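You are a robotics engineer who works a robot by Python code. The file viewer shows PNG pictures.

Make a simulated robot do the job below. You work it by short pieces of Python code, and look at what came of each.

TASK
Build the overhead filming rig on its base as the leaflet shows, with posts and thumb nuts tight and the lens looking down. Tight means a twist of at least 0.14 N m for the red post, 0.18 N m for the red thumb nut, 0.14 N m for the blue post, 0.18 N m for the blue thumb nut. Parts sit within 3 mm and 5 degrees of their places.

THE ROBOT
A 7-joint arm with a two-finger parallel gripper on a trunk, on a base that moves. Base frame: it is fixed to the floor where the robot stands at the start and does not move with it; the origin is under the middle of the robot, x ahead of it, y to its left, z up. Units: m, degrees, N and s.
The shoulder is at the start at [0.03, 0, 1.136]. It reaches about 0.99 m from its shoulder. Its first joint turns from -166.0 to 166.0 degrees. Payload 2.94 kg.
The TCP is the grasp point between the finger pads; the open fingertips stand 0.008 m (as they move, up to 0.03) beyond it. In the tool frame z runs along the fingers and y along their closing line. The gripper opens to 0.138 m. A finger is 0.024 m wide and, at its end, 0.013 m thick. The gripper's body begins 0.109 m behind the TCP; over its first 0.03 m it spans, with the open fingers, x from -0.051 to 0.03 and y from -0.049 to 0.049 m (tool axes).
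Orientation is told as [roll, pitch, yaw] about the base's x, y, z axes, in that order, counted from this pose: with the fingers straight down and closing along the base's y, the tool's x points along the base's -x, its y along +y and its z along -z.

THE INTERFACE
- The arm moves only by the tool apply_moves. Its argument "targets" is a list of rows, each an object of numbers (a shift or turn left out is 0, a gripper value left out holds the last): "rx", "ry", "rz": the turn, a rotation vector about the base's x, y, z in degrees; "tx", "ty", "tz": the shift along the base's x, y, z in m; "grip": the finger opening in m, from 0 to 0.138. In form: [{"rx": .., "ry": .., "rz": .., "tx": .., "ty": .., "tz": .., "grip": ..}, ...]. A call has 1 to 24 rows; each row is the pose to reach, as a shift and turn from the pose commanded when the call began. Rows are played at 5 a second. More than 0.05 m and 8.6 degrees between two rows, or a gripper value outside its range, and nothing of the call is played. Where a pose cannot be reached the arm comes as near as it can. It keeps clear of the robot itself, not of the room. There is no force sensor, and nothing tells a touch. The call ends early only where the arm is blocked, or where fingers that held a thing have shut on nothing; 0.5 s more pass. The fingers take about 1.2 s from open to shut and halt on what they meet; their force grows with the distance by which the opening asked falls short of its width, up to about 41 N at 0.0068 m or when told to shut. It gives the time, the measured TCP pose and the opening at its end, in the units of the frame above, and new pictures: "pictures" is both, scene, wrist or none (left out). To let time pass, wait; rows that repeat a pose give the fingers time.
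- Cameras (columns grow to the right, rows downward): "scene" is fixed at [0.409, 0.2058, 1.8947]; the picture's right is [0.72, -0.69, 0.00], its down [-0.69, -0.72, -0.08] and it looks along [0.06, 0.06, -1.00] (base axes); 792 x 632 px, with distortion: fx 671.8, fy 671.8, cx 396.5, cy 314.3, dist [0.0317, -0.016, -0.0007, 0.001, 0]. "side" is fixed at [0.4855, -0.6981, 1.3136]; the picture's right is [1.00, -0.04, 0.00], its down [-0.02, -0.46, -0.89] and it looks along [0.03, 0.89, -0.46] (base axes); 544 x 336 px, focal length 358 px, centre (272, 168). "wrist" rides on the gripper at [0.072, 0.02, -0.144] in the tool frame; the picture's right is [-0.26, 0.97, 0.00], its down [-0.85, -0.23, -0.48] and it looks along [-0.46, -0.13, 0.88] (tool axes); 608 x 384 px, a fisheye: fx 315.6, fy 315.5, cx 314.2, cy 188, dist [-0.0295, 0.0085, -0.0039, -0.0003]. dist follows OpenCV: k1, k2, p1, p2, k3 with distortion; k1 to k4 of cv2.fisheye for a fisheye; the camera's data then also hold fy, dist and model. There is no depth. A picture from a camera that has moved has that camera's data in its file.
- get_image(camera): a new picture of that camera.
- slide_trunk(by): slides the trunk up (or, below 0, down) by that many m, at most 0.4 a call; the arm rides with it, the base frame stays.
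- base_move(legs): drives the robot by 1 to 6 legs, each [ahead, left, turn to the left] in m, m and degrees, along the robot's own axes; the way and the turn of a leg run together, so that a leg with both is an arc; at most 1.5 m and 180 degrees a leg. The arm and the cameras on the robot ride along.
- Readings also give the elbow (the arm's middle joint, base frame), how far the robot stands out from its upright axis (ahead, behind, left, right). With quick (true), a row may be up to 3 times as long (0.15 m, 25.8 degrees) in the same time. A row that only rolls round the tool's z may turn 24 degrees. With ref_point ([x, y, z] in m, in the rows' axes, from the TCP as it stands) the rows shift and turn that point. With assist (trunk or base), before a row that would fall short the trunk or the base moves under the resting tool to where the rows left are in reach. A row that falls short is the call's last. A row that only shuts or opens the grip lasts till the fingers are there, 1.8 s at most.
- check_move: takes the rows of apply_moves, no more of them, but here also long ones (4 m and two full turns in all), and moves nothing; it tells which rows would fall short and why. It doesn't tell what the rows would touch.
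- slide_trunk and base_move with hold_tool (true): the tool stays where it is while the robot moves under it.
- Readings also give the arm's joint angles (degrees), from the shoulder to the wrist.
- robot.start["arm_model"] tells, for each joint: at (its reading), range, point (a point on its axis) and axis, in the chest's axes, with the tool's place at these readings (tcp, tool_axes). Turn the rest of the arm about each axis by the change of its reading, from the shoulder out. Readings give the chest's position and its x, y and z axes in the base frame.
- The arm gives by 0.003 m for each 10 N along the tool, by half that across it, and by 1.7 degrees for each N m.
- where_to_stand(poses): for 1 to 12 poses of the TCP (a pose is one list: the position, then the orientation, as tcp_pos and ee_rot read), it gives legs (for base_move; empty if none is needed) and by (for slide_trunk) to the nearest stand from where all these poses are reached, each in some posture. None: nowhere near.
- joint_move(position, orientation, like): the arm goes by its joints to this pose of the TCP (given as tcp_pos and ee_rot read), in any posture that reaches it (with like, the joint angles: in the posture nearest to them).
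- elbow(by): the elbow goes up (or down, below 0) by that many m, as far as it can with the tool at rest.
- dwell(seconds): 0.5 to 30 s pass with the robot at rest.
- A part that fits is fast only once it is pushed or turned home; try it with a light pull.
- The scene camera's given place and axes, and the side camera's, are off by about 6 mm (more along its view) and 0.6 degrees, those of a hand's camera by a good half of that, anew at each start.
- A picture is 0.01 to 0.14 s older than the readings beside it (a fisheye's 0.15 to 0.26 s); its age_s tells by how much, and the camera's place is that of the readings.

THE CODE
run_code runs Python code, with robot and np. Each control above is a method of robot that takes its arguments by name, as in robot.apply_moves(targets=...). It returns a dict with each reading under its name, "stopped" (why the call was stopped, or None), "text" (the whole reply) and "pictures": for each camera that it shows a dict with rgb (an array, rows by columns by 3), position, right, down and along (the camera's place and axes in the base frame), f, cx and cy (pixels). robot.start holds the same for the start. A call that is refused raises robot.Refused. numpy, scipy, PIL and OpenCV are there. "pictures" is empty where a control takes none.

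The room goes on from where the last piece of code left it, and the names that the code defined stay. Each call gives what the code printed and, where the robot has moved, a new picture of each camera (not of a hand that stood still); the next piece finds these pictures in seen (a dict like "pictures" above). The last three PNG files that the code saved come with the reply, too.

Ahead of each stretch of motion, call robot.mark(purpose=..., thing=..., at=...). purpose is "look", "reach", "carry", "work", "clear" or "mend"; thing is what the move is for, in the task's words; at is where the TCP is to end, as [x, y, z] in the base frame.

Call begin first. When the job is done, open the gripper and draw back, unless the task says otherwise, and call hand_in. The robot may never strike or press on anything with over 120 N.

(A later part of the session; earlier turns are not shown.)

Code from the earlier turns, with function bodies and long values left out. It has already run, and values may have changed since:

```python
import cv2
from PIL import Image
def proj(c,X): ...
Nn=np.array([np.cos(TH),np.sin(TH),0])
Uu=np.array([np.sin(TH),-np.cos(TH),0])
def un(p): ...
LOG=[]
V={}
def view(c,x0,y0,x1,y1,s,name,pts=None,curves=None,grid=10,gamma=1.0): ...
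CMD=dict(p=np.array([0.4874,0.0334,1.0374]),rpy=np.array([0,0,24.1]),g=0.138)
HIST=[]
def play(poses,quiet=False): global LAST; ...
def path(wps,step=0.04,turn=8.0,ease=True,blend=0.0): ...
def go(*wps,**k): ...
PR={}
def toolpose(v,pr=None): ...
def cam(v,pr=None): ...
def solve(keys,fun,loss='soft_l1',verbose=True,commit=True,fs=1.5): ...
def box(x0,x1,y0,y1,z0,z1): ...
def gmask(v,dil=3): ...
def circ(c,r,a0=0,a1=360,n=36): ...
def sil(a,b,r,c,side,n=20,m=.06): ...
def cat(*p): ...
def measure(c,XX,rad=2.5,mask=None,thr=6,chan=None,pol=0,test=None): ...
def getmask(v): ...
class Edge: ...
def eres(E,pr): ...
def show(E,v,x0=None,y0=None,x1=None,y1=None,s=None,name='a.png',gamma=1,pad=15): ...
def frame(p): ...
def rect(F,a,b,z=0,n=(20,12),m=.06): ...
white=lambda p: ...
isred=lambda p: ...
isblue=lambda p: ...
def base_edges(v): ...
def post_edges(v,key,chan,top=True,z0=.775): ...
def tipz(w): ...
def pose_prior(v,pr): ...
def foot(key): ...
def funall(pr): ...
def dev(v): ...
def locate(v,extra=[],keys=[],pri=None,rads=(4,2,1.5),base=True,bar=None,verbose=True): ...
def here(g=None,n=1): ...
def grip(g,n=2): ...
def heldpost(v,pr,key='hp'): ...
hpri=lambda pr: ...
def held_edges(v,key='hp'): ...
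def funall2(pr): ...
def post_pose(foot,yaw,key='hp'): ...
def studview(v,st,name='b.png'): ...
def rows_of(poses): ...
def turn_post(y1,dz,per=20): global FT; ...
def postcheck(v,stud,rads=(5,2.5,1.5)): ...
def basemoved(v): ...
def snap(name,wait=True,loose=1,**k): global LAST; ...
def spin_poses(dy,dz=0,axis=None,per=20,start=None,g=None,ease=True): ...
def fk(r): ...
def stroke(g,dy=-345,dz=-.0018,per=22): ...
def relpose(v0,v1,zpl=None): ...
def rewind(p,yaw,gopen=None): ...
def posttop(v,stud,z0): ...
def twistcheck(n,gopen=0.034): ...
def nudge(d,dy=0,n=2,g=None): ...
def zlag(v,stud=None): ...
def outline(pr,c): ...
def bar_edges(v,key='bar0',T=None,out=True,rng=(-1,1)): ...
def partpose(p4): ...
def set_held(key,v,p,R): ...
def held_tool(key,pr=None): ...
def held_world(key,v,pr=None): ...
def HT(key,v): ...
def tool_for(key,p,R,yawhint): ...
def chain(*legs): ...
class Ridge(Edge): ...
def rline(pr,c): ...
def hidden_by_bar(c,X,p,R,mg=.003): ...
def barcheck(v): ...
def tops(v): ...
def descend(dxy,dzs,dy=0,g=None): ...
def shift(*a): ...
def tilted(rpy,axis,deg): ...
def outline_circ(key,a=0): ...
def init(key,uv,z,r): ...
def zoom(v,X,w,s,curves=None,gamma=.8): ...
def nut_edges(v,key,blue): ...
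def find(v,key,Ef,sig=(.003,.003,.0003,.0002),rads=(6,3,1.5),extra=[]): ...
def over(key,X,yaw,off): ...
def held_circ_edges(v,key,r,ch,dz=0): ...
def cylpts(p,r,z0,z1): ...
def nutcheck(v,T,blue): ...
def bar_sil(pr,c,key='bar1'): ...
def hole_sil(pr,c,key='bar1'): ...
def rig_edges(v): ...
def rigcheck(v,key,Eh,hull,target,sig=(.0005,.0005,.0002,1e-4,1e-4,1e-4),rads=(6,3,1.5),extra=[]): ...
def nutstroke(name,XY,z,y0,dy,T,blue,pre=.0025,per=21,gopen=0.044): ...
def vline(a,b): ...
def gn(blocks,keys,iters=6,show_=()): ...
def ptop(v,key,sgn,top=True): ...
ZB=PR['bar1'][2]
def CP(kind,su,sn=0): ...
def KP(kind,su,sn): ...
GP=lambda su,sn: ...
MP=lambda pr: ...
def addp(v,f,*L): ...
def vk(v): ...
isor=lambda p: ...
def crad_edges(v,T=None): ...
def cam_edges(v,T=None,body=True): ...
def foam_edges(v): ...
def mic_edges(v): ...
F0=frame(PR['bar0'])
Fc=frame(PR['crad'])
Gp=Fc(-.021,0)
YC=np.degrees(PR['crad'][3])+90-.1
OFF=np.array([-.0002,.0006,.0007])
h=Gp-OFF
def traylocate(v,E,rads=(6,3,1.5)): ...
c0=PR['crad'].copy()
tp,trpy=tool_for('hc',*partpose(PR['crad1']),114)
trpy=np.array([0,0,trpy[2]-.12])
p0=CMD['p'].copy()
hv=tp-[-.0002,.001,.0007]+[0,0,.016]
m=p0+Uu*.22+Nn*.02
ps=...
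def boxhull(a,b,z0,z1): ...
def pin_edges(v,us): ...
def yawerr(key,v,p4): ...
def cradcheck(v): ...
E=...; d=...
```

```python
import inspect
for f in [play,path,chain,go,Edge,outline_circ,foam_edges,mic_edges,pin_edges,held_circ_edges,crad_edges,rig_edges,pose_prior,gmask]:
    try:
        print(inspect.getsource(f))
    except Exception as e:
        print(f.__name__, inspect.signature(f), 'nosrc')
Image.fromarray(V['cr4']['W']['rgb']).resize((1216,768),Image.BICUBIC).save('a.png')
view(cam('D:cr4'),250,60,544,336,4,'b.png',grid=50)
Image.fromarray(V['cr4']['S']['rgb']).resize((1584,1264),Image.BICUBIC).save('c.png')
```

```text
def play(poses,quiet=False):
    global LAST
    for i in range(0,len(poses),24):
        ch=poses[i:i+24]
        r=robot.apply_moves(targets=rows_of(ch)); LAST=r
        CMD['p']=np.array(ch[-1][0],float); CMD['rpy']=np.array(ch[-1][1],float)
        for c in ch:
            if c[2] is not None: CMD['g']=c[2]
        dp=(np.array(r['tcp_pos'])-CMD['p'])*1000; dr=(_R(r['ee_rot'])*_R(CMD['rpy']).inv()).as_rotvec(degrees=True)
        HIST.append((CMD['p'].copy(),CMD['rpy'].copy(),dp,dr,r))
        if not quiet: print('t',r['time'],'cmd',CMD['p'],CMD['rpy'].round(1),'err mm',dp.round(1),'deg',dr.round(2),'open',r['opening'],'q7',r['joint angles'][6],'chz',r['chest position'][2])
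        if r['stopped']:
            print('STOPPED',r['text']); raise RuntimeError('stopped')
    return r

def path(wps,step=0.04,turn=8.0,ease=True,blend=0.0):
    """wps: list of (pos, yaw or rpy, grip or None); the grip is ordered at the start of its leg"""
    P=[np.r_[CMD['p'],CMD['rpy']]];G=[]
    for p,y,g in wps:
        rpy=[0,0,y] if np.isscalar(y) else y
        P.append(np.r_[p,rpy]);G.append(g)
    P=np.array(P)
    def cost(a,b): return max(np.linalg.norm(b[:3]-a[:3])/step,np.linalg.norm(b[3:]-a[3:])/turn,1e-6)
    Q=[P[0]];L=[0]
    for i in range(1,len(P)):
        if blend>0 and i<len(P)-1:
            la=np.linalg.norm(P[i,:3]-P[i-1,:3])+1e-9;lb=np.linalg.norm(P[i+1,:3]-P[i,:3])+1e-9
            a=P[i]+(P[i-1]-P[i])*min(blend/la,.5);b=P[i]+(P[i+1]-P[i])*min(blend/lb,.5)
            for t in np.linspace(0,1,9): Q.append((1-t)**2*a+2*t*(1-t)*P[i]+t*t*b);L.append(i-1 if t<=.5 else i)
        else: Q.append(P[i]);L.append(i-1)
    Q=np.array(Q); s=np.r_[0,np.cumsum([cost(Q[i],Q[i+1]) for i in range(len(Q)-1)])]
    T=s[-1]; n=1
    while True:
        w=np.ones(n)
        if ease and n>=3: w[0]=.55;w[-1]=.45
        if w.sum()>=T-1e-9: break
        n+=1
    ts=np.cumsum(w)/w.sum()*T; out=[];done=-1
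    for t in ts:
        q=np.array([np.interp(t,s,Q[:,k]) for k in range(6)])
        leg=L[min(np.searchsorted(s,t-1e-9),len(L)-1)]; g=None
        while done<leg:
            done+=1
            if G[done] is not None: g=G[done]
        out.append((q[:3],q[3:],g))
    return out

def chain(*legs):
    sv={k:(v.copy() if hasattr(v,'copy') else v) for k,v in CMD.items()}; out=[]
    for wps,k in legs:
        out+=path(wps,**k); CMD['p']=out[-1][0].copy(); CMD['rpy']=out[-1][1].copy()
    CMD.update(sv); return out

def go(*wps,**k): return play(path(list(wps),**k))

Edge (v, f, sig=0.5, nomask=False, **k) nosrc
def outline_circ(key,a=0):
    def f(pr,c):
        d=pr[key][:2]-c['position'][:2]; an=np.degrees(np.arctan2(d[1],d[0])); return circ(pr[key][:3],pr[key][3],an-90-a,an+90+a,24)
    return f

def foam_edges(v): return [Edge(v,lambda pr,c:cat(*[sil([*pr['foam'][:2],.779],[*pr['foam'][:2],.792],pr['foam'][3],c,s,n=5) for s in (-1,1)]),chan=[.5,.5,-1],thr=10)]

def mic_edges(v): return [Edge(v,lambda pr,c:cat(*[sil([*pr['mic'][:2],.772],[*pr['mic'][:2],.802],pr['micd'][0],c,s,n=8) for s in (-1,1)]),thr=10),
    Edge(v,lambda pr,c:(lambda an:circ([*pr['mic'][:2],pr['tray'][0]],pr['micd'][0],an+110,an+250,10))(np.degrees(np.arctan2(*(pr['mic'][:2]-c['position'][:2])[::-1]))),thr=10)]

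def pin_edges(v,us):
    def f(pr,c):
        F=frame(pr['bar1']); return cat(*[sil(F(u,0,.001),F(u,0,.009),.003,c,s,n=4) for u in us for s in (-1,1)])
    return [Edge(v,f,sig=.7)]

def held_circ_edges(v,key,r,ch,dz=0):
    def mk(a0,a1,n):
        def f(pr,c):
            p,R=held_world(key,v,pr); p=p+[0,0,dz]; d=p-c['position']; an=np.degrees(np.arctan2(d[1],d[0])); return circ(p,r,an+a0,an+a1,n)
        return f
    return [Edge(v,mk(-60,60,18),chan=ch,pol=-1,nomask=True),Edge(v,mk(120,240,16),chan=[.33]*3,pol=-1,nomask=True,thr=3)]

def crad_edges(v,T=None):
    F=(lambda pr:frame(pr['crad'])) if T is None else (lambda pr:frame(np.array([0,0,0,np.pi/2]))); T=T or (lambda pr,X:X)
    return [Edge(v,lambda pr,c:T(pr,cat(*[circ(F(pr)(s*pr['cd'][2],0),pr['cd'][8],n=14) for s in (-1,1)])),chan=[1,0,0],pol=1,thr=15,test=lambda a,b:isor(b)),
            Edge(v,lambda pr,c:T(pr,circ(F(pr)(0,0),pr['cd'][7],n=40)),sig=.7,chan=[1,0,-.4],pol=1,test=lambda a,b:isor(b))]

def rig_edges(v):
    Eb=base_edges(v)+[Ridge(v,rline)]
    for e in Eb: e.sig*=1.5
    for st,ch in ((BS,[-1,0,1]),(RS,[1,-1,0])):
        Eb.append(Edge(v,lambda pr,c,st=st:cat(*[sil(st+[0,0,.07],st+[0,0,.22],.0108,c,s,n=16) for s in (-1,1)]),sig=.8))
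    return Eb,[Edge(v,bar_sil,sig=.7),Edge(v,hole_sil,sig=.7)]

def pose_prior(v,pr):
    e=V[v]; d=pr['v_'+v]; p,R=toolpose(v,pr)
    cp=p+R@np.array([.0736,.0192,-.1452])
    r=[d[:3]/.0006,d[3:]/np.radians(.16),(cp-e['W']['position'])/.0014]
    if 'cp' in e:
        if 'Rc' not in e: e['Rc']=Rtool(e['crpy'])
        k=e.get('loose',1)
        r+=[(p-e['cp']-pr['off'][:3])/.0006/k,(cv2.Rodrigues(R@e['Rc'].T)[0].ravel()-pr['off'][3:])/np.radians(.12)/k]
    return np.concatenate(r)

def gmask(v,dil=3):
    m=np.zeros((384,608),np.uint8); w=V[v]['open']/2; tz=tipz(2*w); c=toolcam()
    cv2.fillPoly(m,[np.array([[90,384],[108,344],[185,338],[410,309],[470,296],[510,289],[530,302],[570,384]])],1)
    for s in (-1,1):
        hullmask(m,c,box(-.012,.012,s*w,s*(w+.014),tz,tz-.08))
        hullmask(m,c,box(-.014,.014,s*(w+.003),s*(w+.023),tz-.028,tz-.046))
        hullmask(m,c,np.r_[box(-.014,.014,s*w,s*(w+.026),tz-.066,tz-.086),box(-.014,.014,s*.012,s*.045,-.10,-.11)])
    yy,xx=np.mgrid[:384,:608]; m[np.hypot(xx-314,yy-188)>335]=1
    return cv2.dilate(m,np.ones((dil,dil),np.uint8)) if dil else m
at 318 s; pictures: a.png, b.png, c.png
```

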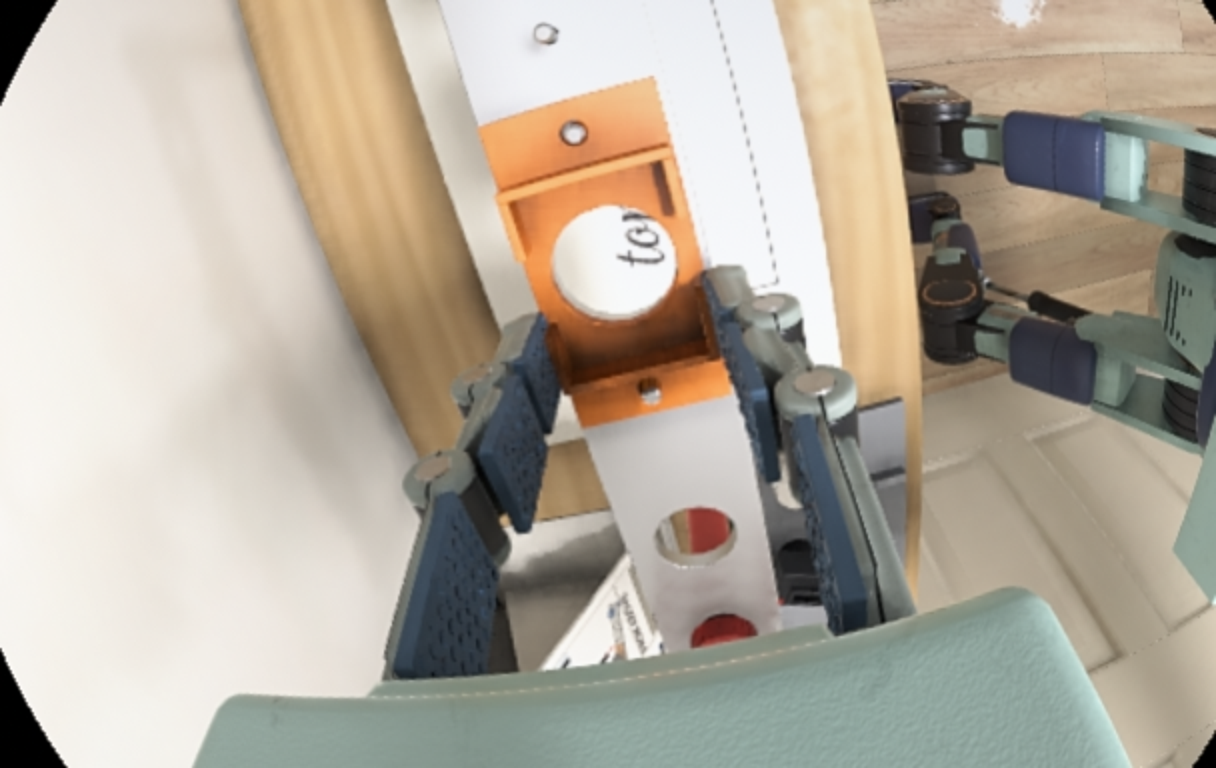

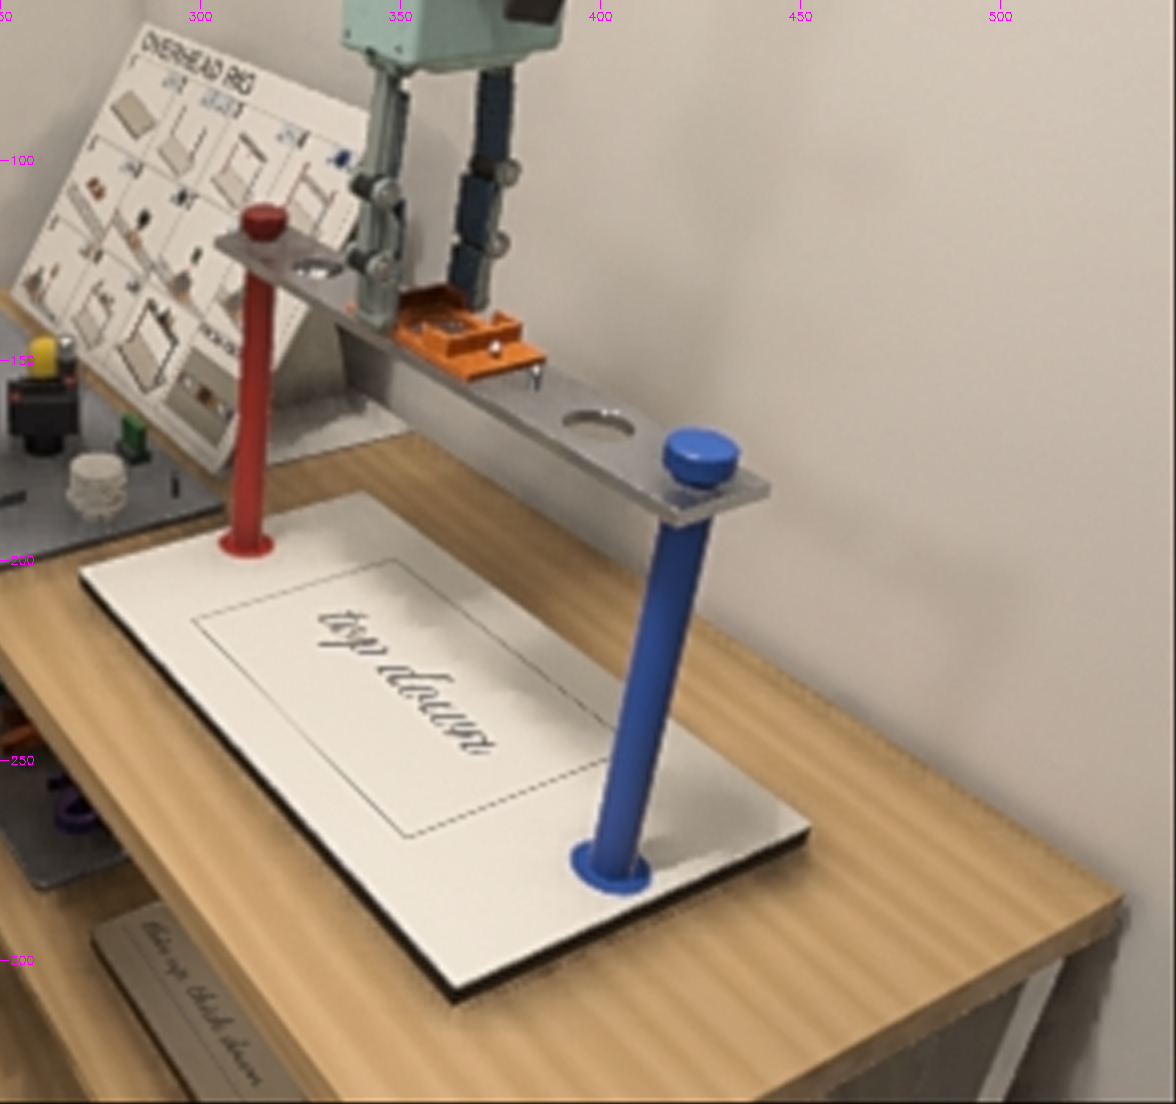

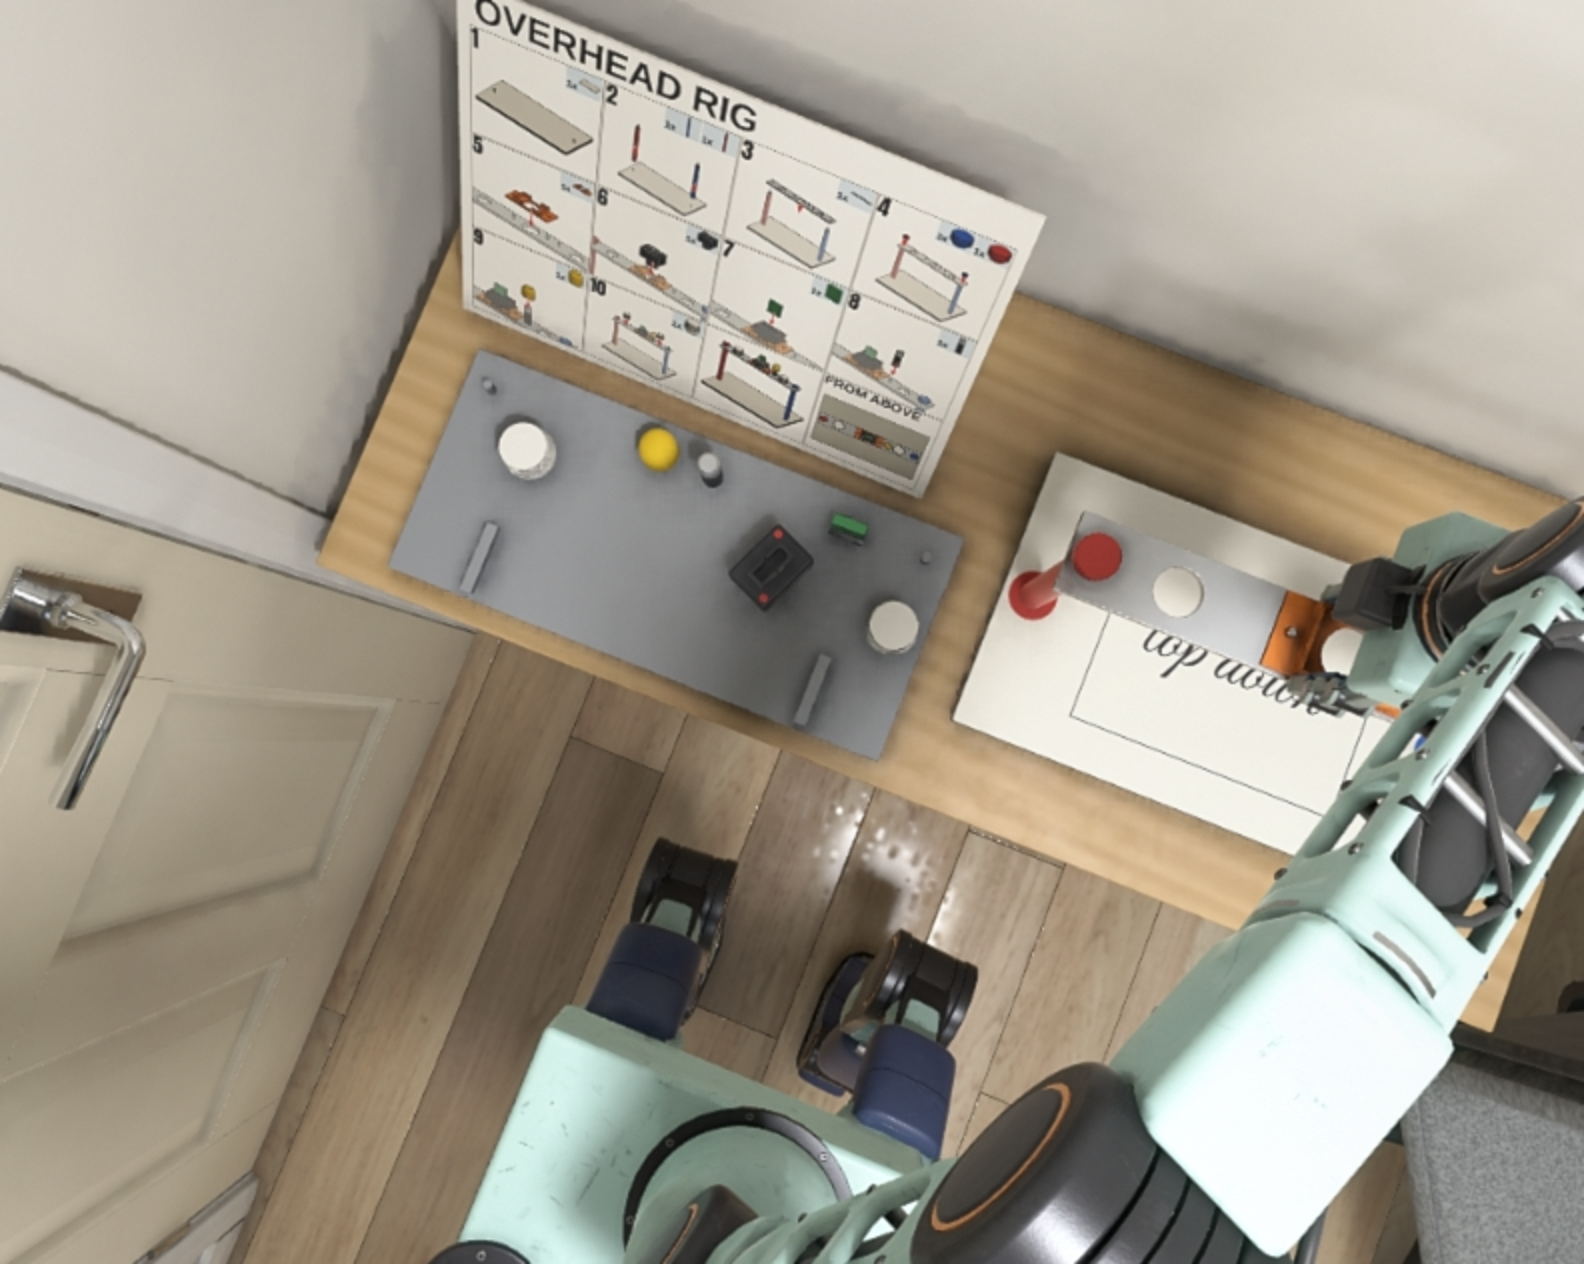

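```python
robot.mark(purpose="work",thing="cradle",at=[CMD['p'][0],CMD['p'][1],1.040])
descend([0,0],(-.003,-.006,-.006))
snap('cr5',loose=8,wait=False)
E,d,w=cradcheck('cr5')
descend([0,0],(.006,.0100,.0113))
snap('cr6',loose=4)
E,d,w=cradcheck('cr6')
show(E,'cr6',180,0,420,330,3)
```

```text
t 319.1 cmd [0.6929 0.0165 1.031 ] [  0.    0.  114.1] err mm [-0.4  1.5  9.4] deg [-0.5  -0.11  0.2 ] open 0.0493 q7 -115.2 chz 1.1367
cr5 err mm [-0.4  1.5  9.4] deg [-0.5  -0.11  0.2 ] z 1.0404 open 0.0493
cr5 dev [-0.09  0.72  9.33] [-0.47 -0.26  0.26] inhand [19.3 -0.  30. ] [-0.02 -0.03  0.03] [33, 0, 0, 21, 0, 0, 25, 15, 8, 25, 33] rms 0.83
   part - target xyz [0.72 0.3  0.28] un [0.03 0.78]
   rot err [-0.35 -0.09  0.1 ]
t 320.0 cmd [0.6929 0.0165 1.0423] [  0.    0.  114.1] err mm [-0.6  1.6 -0.6] deg [-0.22  0.01  0.1 ] open 0.0493 q7 -115.2 chz 1.1359
cr6 err mm [-0.6  1.6 -0.6] deg [-0.22  0.01  0.1 ] z 1.0417 open 0.0493
cr6 dev [-0.68  1.52 -0.27] [-0.22 -0.05  0.28] inhand [19.6  0.2 29.6] [-0.02 -0.12 -0.16] [32, 0, 0, 21, 0, 1, 34, 15, 8, 27, 34] rms 0.91
   part - target xyz [-0.03  0.96  2.25] un [-0.88  0.37]
   rot err [-0.02  0.15  0.32]
at 321 s; pictures: scene, wrist, side, a.png
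```

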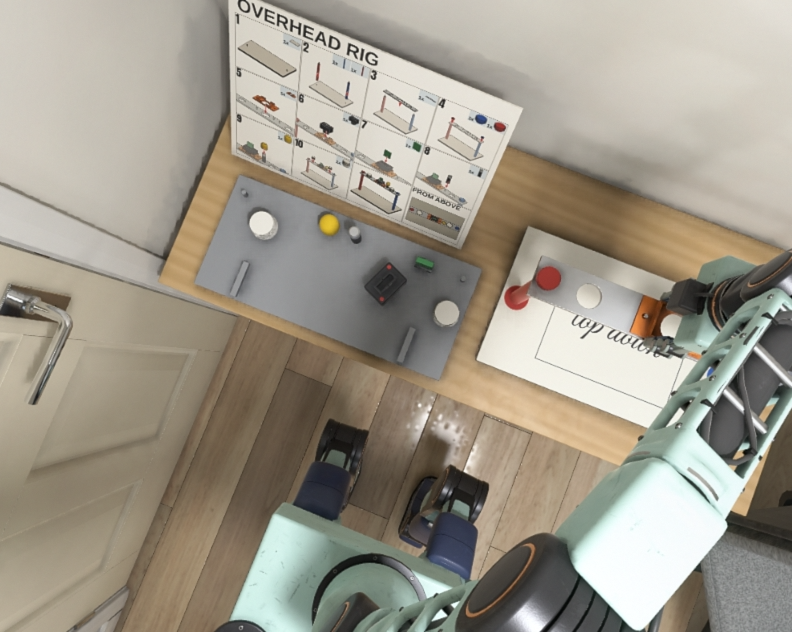

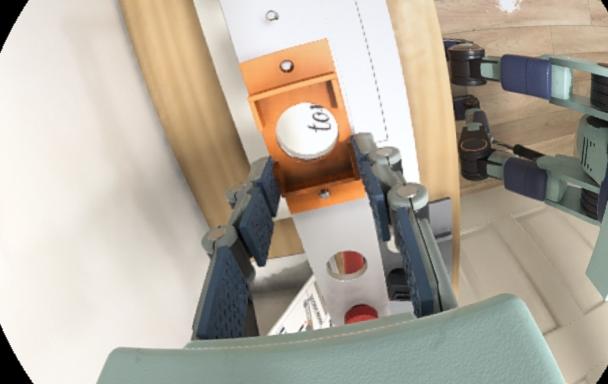

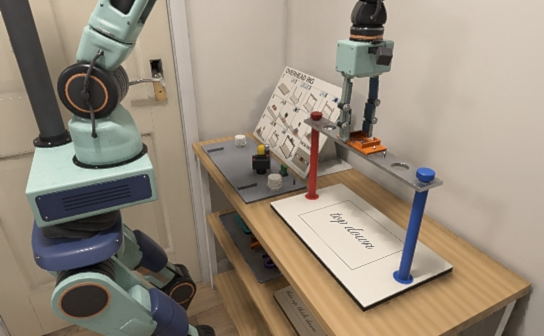

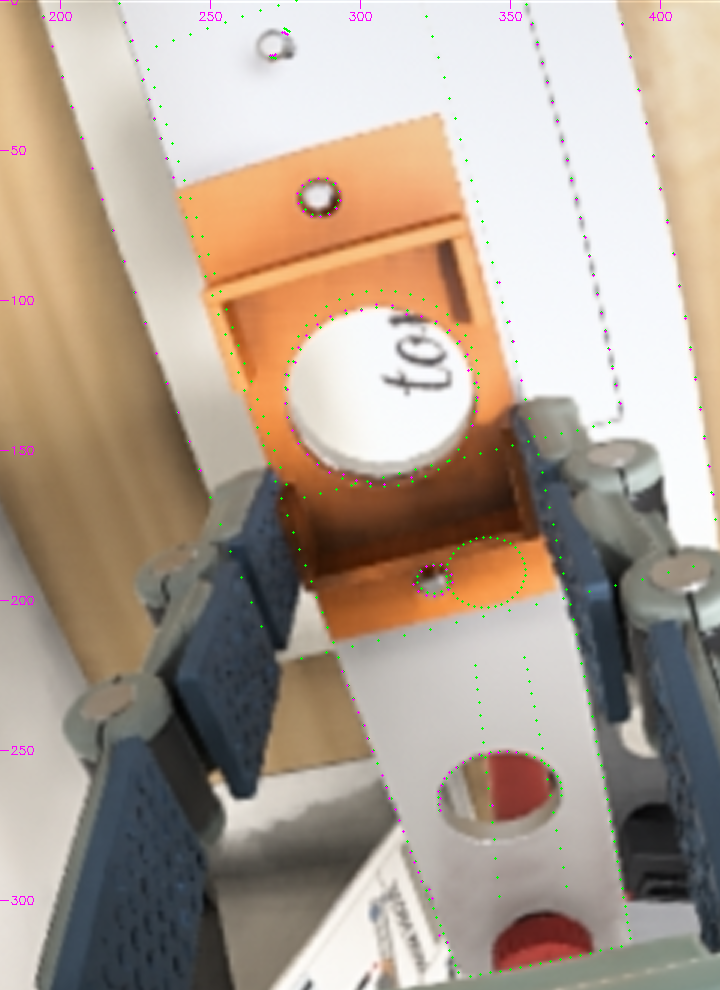

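```python
ims=[view(cam(v),230,0,400,290,4,None,grid=20) for v in ('cr4','cr5','cr6')]
Image.fromarray(np.hstack(ims)).save('a.png')
ims=[view(cam('D:'+v),325,120,405,170,10,None,grid=10) for v in ('cr4','cr5','cr6')]
Image.fromarray(np.vstack(ims)).save('b.png')
for v in ('cr3','cr4','cr5','cr6'):
    if v in V: print(v,V[v]['pos'],V[v]['cp'],V[v]['rpy'])
for h in HIST[-12:]: print(h[0],h[2].round(1),h[3].round(2))
```

```text
cr3 [0.693  0.0168 1.0479] [0.6931 0.0165 1.0475] [  0.    0.3 114.2]
cr4 [0.6926 0.018  1.0404] [0.6929 0.0165 1.037 ] [  0.1   0.5 114.3]
cr5 [0.6925 0.018  1.0404] [0.6929 0.0165 1.031 ] [  0.1   0.5 114.3]
cr6 [0.6923 0.0181 1.0417] [0.6929 0.0165 1.0423] [  0.1   0.2 114.2]
[0.6273 0.1579 1.0395] [0.1 0.7 0.6] [ 0.03 -0.09 -0.3 ]
[0.6273 0.1579 1.0412] [-0.3  1.8  0.6] [-0.2  -0.02  0.2 ]
[0.6273 0.1579 1.039 ] [-0.4  0.5  2.2] [-0.03 -0.2   1.5 ]
[0.6273 0.1579 1.039 ] [-0.4  0.9 -0.4] [-0.13 -0.18  0.3 ]
[0.4211 0.455  0.845 ] [-1.2  3.5 -1.6] [-0.22 -0.02  0.06]
[0.4217 0.4536 0.803 ] [-0.6  1.1 -0.3] [-0.22 -0.02  0.06]
[0.4217 0.4536 0.803 ] [-0.2  0.2  2. ] [-0.25 -0.16  0.06]
[0.6923 0.0158 1.0555] [ 0.5  0.9 -0.6] [-0.27 -0.12  0.1 ]
[0.6931 0.0165 1.0475] [ 0.2  0.2 -0.1] [-0.27 -0.12  0.1 ]
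[0.6929 0.0165 1.037 ] [-0.4  1.5  3.4] [-0.5  -0.11  0.2 ]
[0.6929 0.0165 1.031 ] [-0.4  1.5  9.4] [-0.5  -0.11  0.2 ]
[0.6929 0.0165 1.0423] [-0.6  1.6 -0.6] [-0.22  0.01  0.1 ]
at 321 s; pictures: b.png
```

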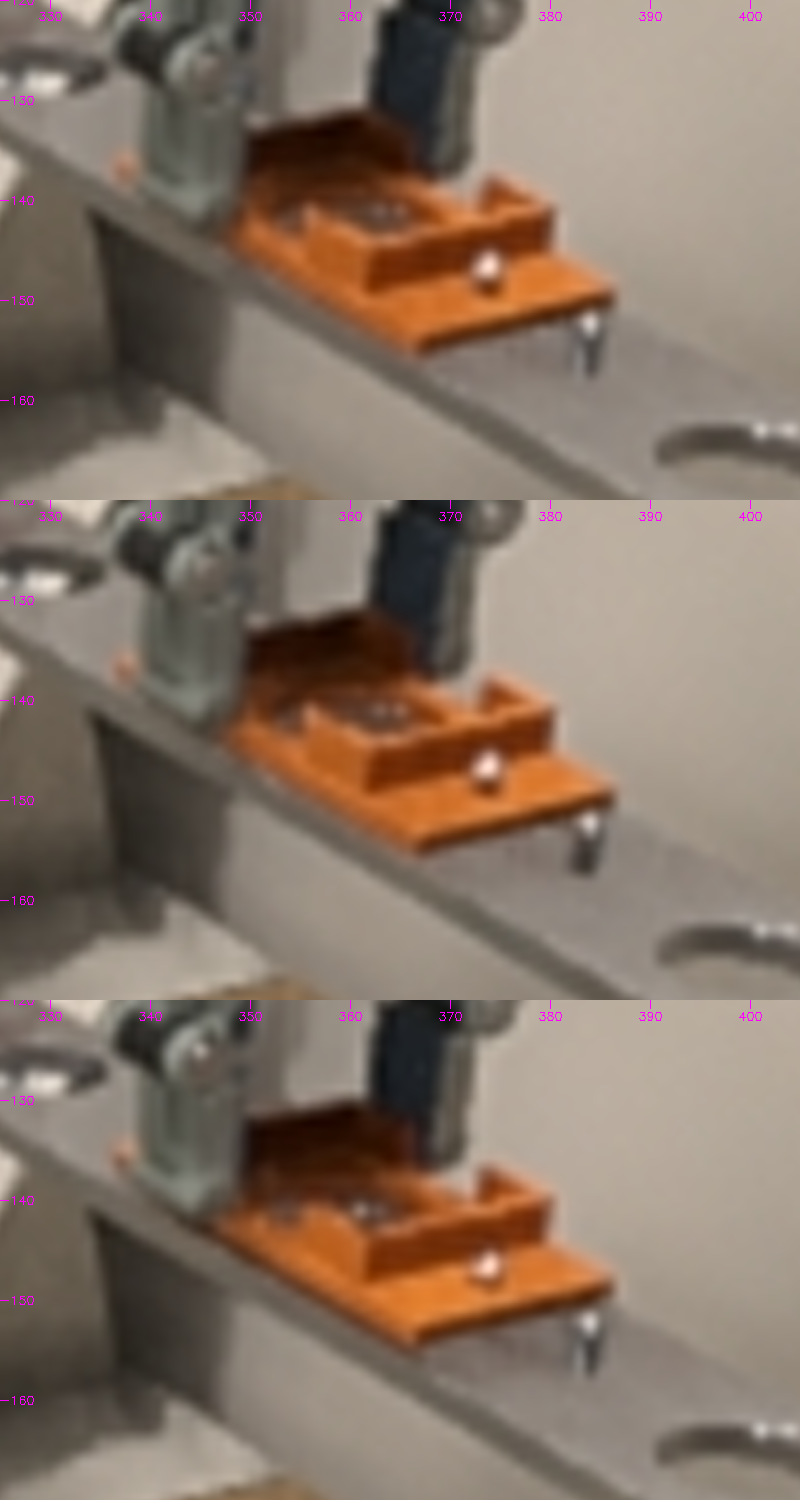

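```python
robot.mark(purpose="work",thing="cradle",at=[CMD['p'][0],CMD['p'][1],1.040])
descend([0,0],(.005,.0095,.0107))
snap('cr7')
E,d,w=cradcheck('cr7')
show(E,'cr7',180,0,420,330,3)
print(PR['crad'],PR['cd'],PR['tray'])
```

```text
t 321.4 cmd [0.6929 0.0165 1.053 ] [  0.    0.  114.1] err mm [-1.3  0.5 -1. ] deg [-0.22  0.01  0.1 ] open 0.0493 q7 -115.2 chz 1.136
cr7 err mm [-1.1  0.4 -1. ] deg [-0.22  0.01  0.1 ] z 1.052 open 0.0493
cr7 dev [-0.48  0.6  -0.01] [-0.09 -0.09  0.2 ] inhand [19.6  0.2 29.7] [-0.03 -0.13  0.14] [32, 0, 0, 22, 0, 4, 32, 16, 7, 28, 29] rms 0.73
   part - target xyz [ 0.17  0.03 13.13] un [0.05 0.17]
   rot err [ 0.11  0.12 -0.07]
[0.4322 0.4379 0.7745 0.568 ] [0.0519 0.0247 0.0419 0.0326 0.011  0.0032 0.0117 0.0188 0.0036] [0.7695]
at 322 s; pictures: scene, wrist, side, a.png
```

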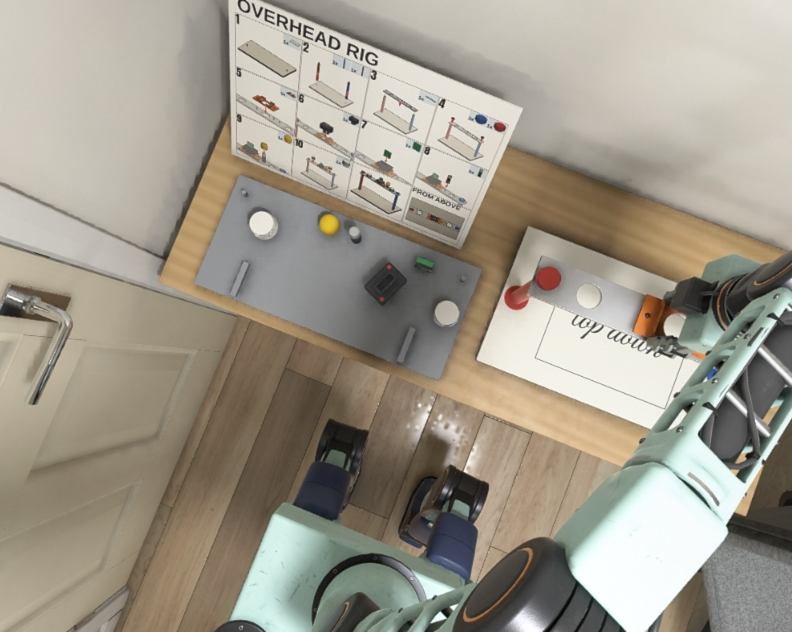

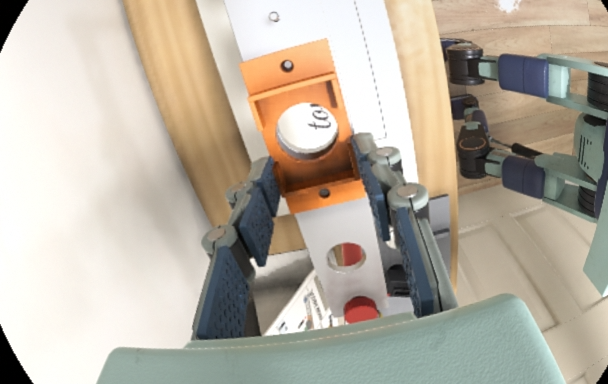

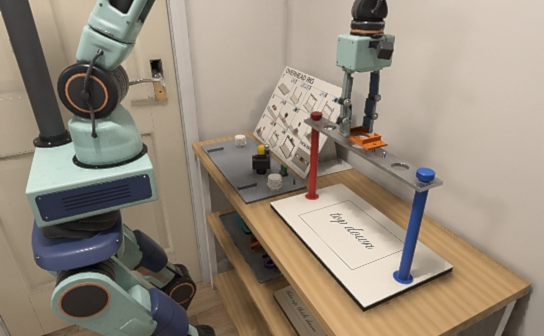

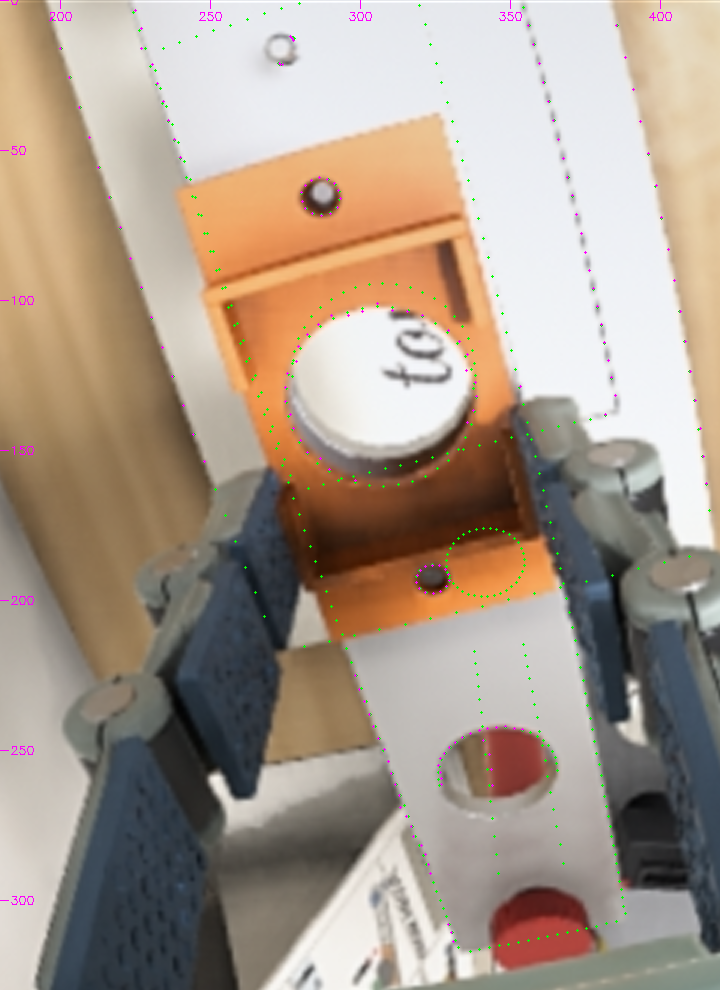

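```python
r=descend([-.0004,-.0002],(-.0025,-.005,-.006))
if r['tcp_pos'][2]-CMD['p'][2]<.0022:
    descend([0,0],(-.003,-.006,-.009,-.013,-.017,-.019))
    snap('cr8',loose=10)
    E,d,w=cradcheck('cr8')
    show(E,'cr8',180,0,420,330,3)
    for v in ('cr5','cr6','cr7','cr8'): print(v,shift(V['cr4']['D']['rgb'],V[v]['D']['rgb'],352,128,372,148),shift(V['cr4']['D']['rgb'],V[v]['D']['rgb'],388,158,445,195))
```

```text
t 322.7 cmd [0.6925 0.0163 1.047 ] [  0.    0.  114.1] err mm [1.1 1.7 1.7] deg [-0.22  0.01  0.1 ] open 0.0493 q7 -115.3 chz 1.136
t 324.0 cmd [0.6925 0.0163 1.028 ] [  0.    0.  114.1] err mm [ 0.8  1.  12.5] deg [-0.55 -0.25 -0.  ] open 0.0493 q7 -115.0 chz 1.1374
cr8 err mm [ 0.9  1.  12.5] deg [-0.55 -0.25 -0.  ] z 1.0405 open 0.0493
cr8 dev [-0.14  0.81 12.75] [-0.47 -0.32  0.23] inhand [19.5  0.1 29.7] [-0.03 -0.11 -0.06] [33, 0, 0, 21, 0, 0, 24, 15, 5, 24, 32] rms 0.78
   part - target xyz [0.27 0.05 1.04] un [0.07 0.27]
   rot err [-0.28 -0.11  0.17]
cr5 (array([-0.02,  0.01]), 0.996) (array([-0.02,  0.  ]), 0.998)
cr6 (array([-0.29, -0.95]), 0.975) (array([-0.02, -0.  ]), 0.999)
cr7 None (array([-0.02,  0.02]), 0.998)
cr8 (array([-0.28, -0.04]), 0.992) (array([-0.  ,  0.02]), 0.999)
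at 325 s; pictures: scene, wrist, side, a.png
```

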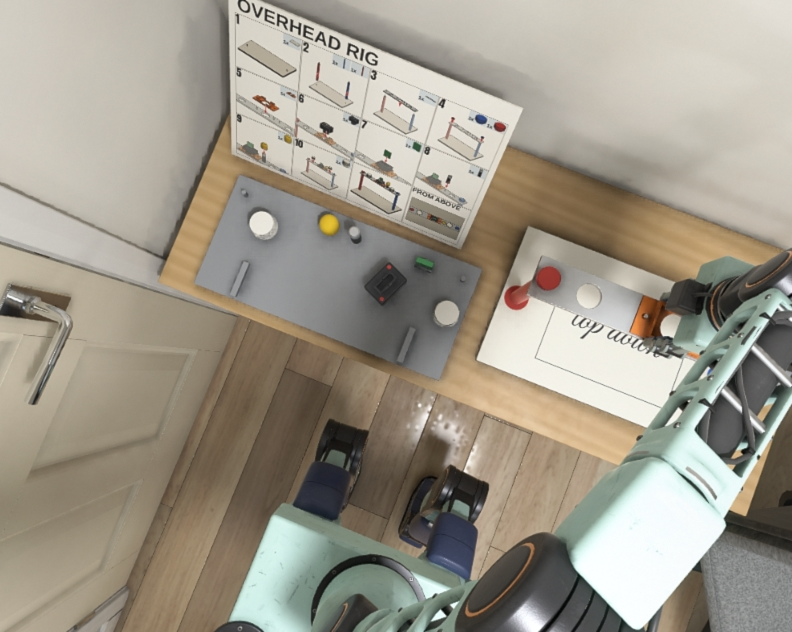

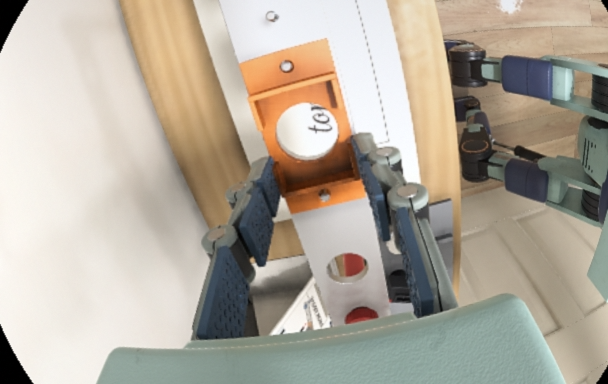

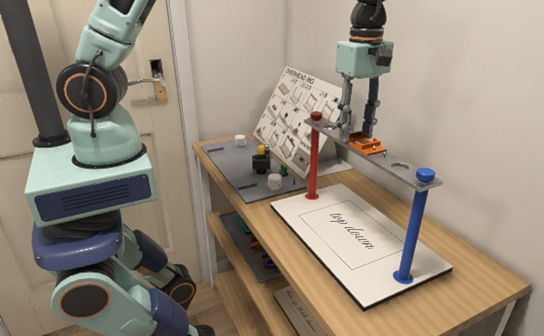

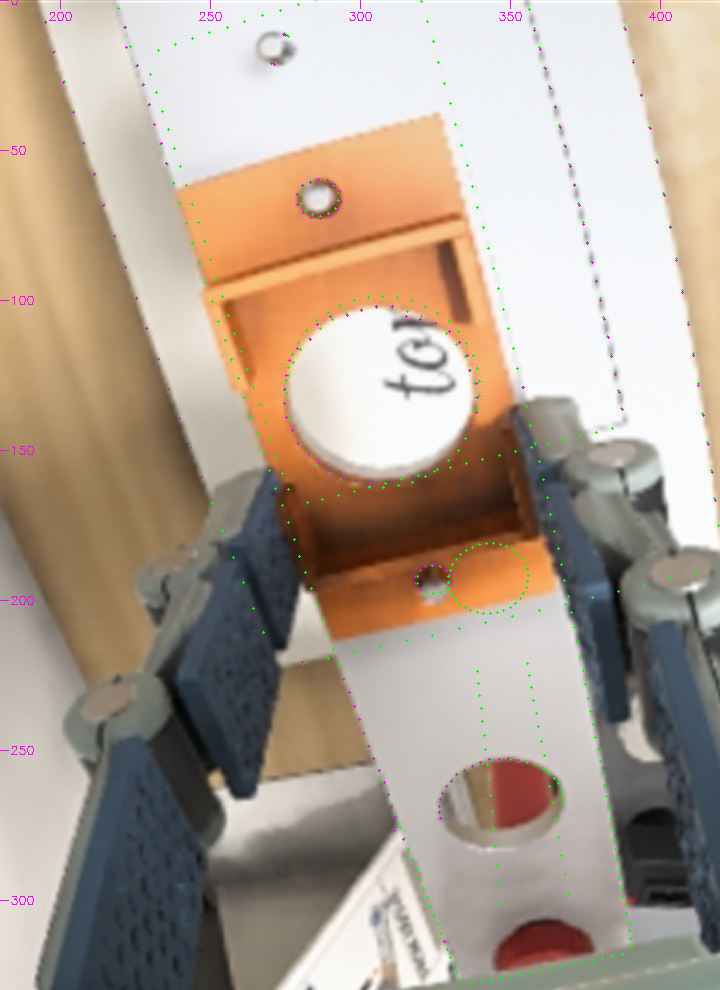

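```python
descend([0,0],(.006,.011,.0130))
snap('cr9',loose=2)
E,d,w=cradcheck('cr9')
for v in ('cr8','cr9'): print(v,shift(V['cr8']['D']['rgb'],V[v]['D']['rgb'],352,128,372,148),shift(V['cr8']['D']['rgb'],V[v]['D']['rgb'],360,140,388,156),shift(V['cr8']['D']['rgb'],V[v]['D']['rgb'],335,40,395,80),shift(V['cr8']['D']['rgb'],V[v]['D']['rgb'],388,158,445,195))
for v in ('cr4','cr6','cr9'): print(v,shift(V['cr8']['W']['rgb'],V[v]['W']['rgb'],322,245,375,290),shift(V['cr8']['W']['rgb'],V[v]['W']['rgb'],260,5,285,28))
```

```text
t 325.5 cmd [0.6925 0.0163 1.041 ] [  0.    0.  114.1] err mm [-1.   0.2  0.1] deg [-0.27 -0.12  0.2 ] open 0.0493 q7 -115.3 chz 1.1361
cr9 err mm [-0.8  0.2  0.1] deg [-0.27 -0.12  0.2 ] z 1.0411 open 0.0493
cr9 dev [-0.73  0.63  0.32] [-0.25 -0.11  0.3 ] inhand [19.2  0.1 29.7] [-0.03 -0.09 -0.24] [32, 0, 0, 21, 0, 1, 24, 16, 8, 23, 31] rms 0.77
   part - target xyz [-0.53  0.15  1.47] un [-0.36 -0.42]
   rot err [-0.08  0.09  0.42]
cr8 (array([0., 0.]), 1.0) (array([0., 0.]), 1.0) (array([0., 0.]), 1.0) (array([0., 0.]), 1.0)
cr9 (array([-0.16, -0.26]), 0.982) (array([-0.08, -0.27]), 0.97) (array([ 0.19, -0.47]), 0.992) (array([-0.01, -0.03]), 0.999)
cr4 (array([0.24, 0.34]), 0.996) (array([1.16, 0.49]), 0.91)
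cr6 (array([-0.65, -2.35]), 0.993) (array([ 0.23, -0.6 ]), 0.929)
cr9 (array([-1.11, -0.79]), 0.993) (array([-1.02,  0.97]), 0.931)
at 326 s; pictures: scene, wrist, side
```

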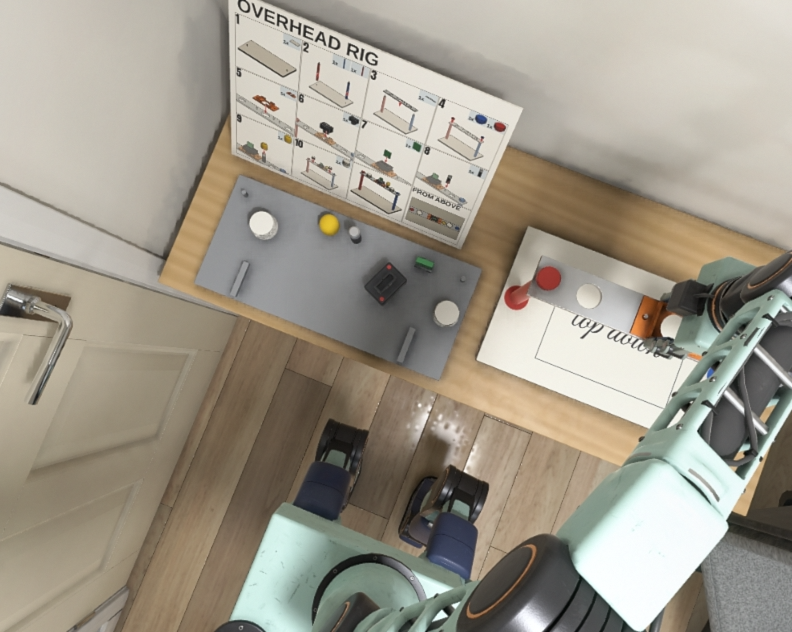

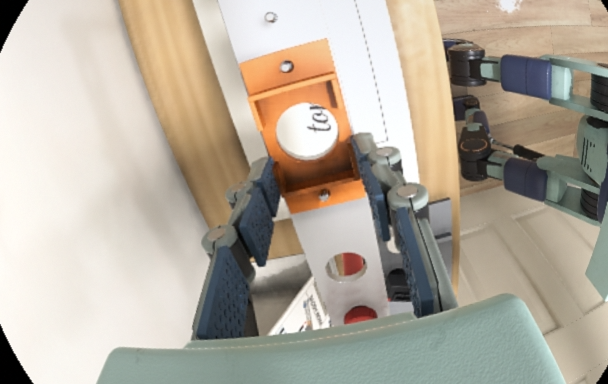

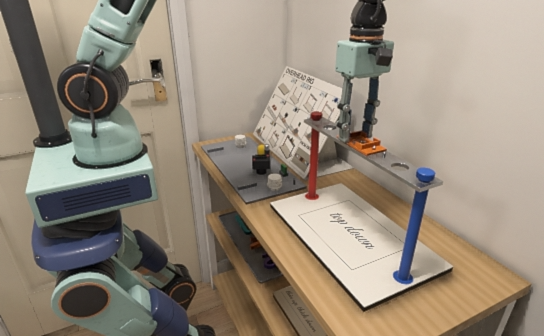

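```python
F=frame(PR['camp'])
cur=[rect(F,*PR['cmd'][:2],z=0,n=(14,10),m=0)[0],rect(F,*PR['cmd'][:2],z=-.03,n=(14,10),m=0)[0]]
print([k for k in V])
ims=[zoom('D:cr9',F(0,0,-.02),22,16,cur),zoom('D:cr9',F(0,0,-.02),22,16,gamma=.5)]
Image.fromarray(np.hstack(ims)).save('a.png')
ims=[]
for v in V:
    if 'W' not in V[v]: continue
    c=cam(v); q=proj(c,F(0,0,-.02))[0]; dist=np.linalg.norm(c['position']-F(0,0,-.02))
    if 40<q[0]<570 and 30<q[1]<300 and dist<.4: print(v,q.round(),round(dist,3),(c['position']-F(0,0,-.02)).round(2))
```

```text
['start', 'stand', 'bp0', 'bp1', 'bp2', 'bp3', 'bp4', 'bp5', 'bp6', 'bp7', 'bp8', 'bs0', 'bs1', 'bs2', 'bs3', 'bs4', 'bs5', 'bs6', 'bs7', 'bs8', 'bs9', 'bs10', 'bs11', 'bs12', 'bs13', 'bs14a', 'bs14b', 'bs15a', 'bs16a', 'bs17s', 'bs17a', 'bs18a', 'bs18b', 'bs19', 'bs20', 'bs21a', 'bs21b', 'rp0', 'rp1', 'rs0', 'rs1', 'rs2', 'rs3', 'rs4a', 'rs4b', 'rs5a', 'rs5b', 'now', 'rs6', 'rs7', 'rs8', 'rs9', 'rs10', 'rs11a', 'rs11b', 'br0', 'br1', 'br2', 'br3', 'br4', 'br5', 'br6', 'br7', 'br8', 'br9', 'br10', 'br11', 'br12', 'br13', 'br14', 'br15', 'bn0', 'bn1', 'bn2', 'bn3', 'bn4', 'bn5', 'bn6', 'bn7a', 'bn7b', 'bn8a', 'bn8b', 'bn9a', 'bn9b', 'bn10', 'bn11', 'bn12', 'rn0', 'rn1', 'rn2', 'rn3', 'rn4', 'rn5', 'rn6', 'rn7', 'rn8', 'cr0', 'cr1', 'cr2', 'cr3', 'cr4', 'cr5', 'cr6', 'cr7', 'cr8', 'cr9']
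bp3 [386. 185.] 0.377 [ 0.11 -0.16  0.32]
bp4 [386. 186.] 0.376 [ 0.11 -0.16  0.32]
bp6 [388. 184.] 0.376 [ 0.11 -0.15  0.32]
bp7 [388. 184.] 0.376 [ 0.11 -0.15  0.32]
bp8 [386. 179.] 0.386 [ 0.11 -0.15  0.34]
rs7 [492.  60.] 0.391 [ 0.07 -0.19  0.33]
br0 [439. 226.] 0.254 [-0.12  0.12  0.19]
br1 [456. 261.] 0.222 [-0.12  0.12  0.15]
bn0 [369.  62.] 0.19 [ 0.03 -0.02  0.19]
bn1 [385.  67.] 0.15 [ 0.03 -0.02  0.15]
at 326 s; pictures: a.png
```

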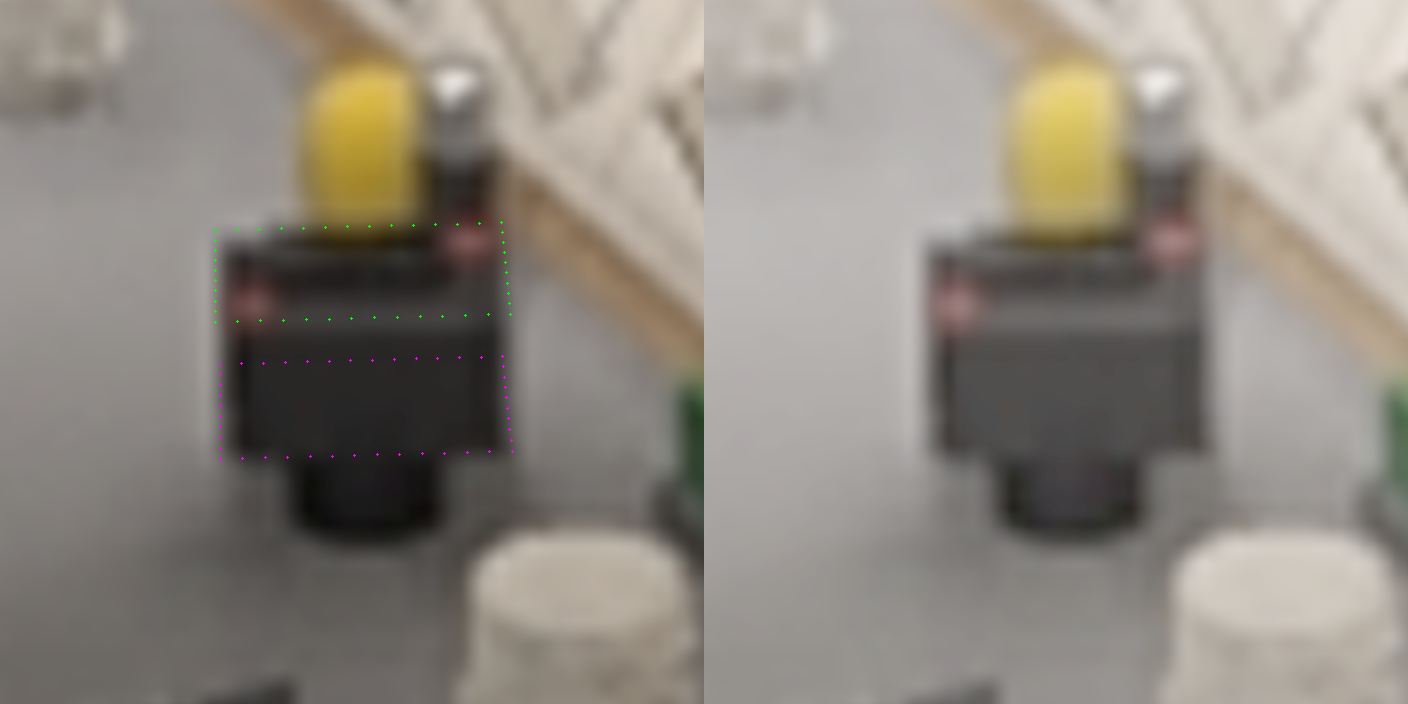

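```python
ims=[zoom('br1',F(0,0,-.02),60,6,cur,gamma=.6),zoom('bp4',F(0,0,-.02),40,9,cur,gamma=.6),zoom('bn0',F(0,0,-.0),72,5,cur,gamma=.6)]
Image.fromarray(np.hstack(ims)).save('a.png')
print(OFF,PR['off'])
CP=PR['camp'][:3]; yC=np.degrees(PR['camp'][3])+90-.1
hov=np.r_[CP[:2]-OFF[:2],.875]
print(un(CP),un(PR['card'][:3]),un(PR['mic'][:3]),un(PR['foam'][:3]),un(PR['lampL'][:3]),un(PR['lampR'][:3]),un(PR['bar1'][:3]))
def UN(u,n,z): return np.r_[(u*Uu+n*Nn)[:2],z]
print(UN(*un(CP)))
P=path([(np.r_[CMD['p'][:2],1.085],114.1,None),(UN(.03,.595,1.085),155,None),(np.r_[hov[:2],.94],yC,None),(hov,yC,None)],blend=.05)
print(len(P)); print(robot.check_move(targets=rows_of(P))['text'])
for p in P: print(un(p[0]).round(3),p[1].round(1))
```

```text
[-0.0002  0.0006  0.0007] [-0.0001  0.0008  0.0007  0.001  -0.0015  0.0016]
[-0.0907  0.5753  0.8241] [-0.0455  0.6327  0.8027] [-0.1673  0.6326  0.8266] [-0.2154  0.6351  0.79  ] [-0.3143  0.5935  0.8096] [0.0175 0.5687 0.8094] [0.2912 0.6368 1.0052]
[0.4859 0.3211 0.8241]
15
every row is in reach
[0.272 0.637 1.062] [  0.    0.  114.1]
[0.247 0.632 1.083] [  0.    0.  118.4]
[0.21  0.626 1.085] [  0.    0.  124.6]
[0.173 0.62  1.085] [  0.    0.  130.8]
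[0.136 0.613 1.085] [  0.   0. 137.]
[0.1   0.607 1.085] [  0.    0.  143.2]
[0.063 0.601 1.084] [  0.    0.  149.5]
[0.028 0.595 1.072] [  0.    0.  155.8]
[-0.     0.59   1.048] [  0.    0.  161.4]
[-0.024  0.586  1.02 ] [  0.    0.  166.5]
[-0.048  0.582  0.991] [  0.    0.  171.6]
[-0.07   0.579  0.962] [  0.    0.  176.5]
[-0.087  0.576  0.929] [  0.   0. 180.]
[-0.09   0.575  0.892] [  0.    0.  180.7]
[-0.09   0.575  0.875] [  0.    0.  180.7]
at 326 s; pictures: scene, wrist, side
```

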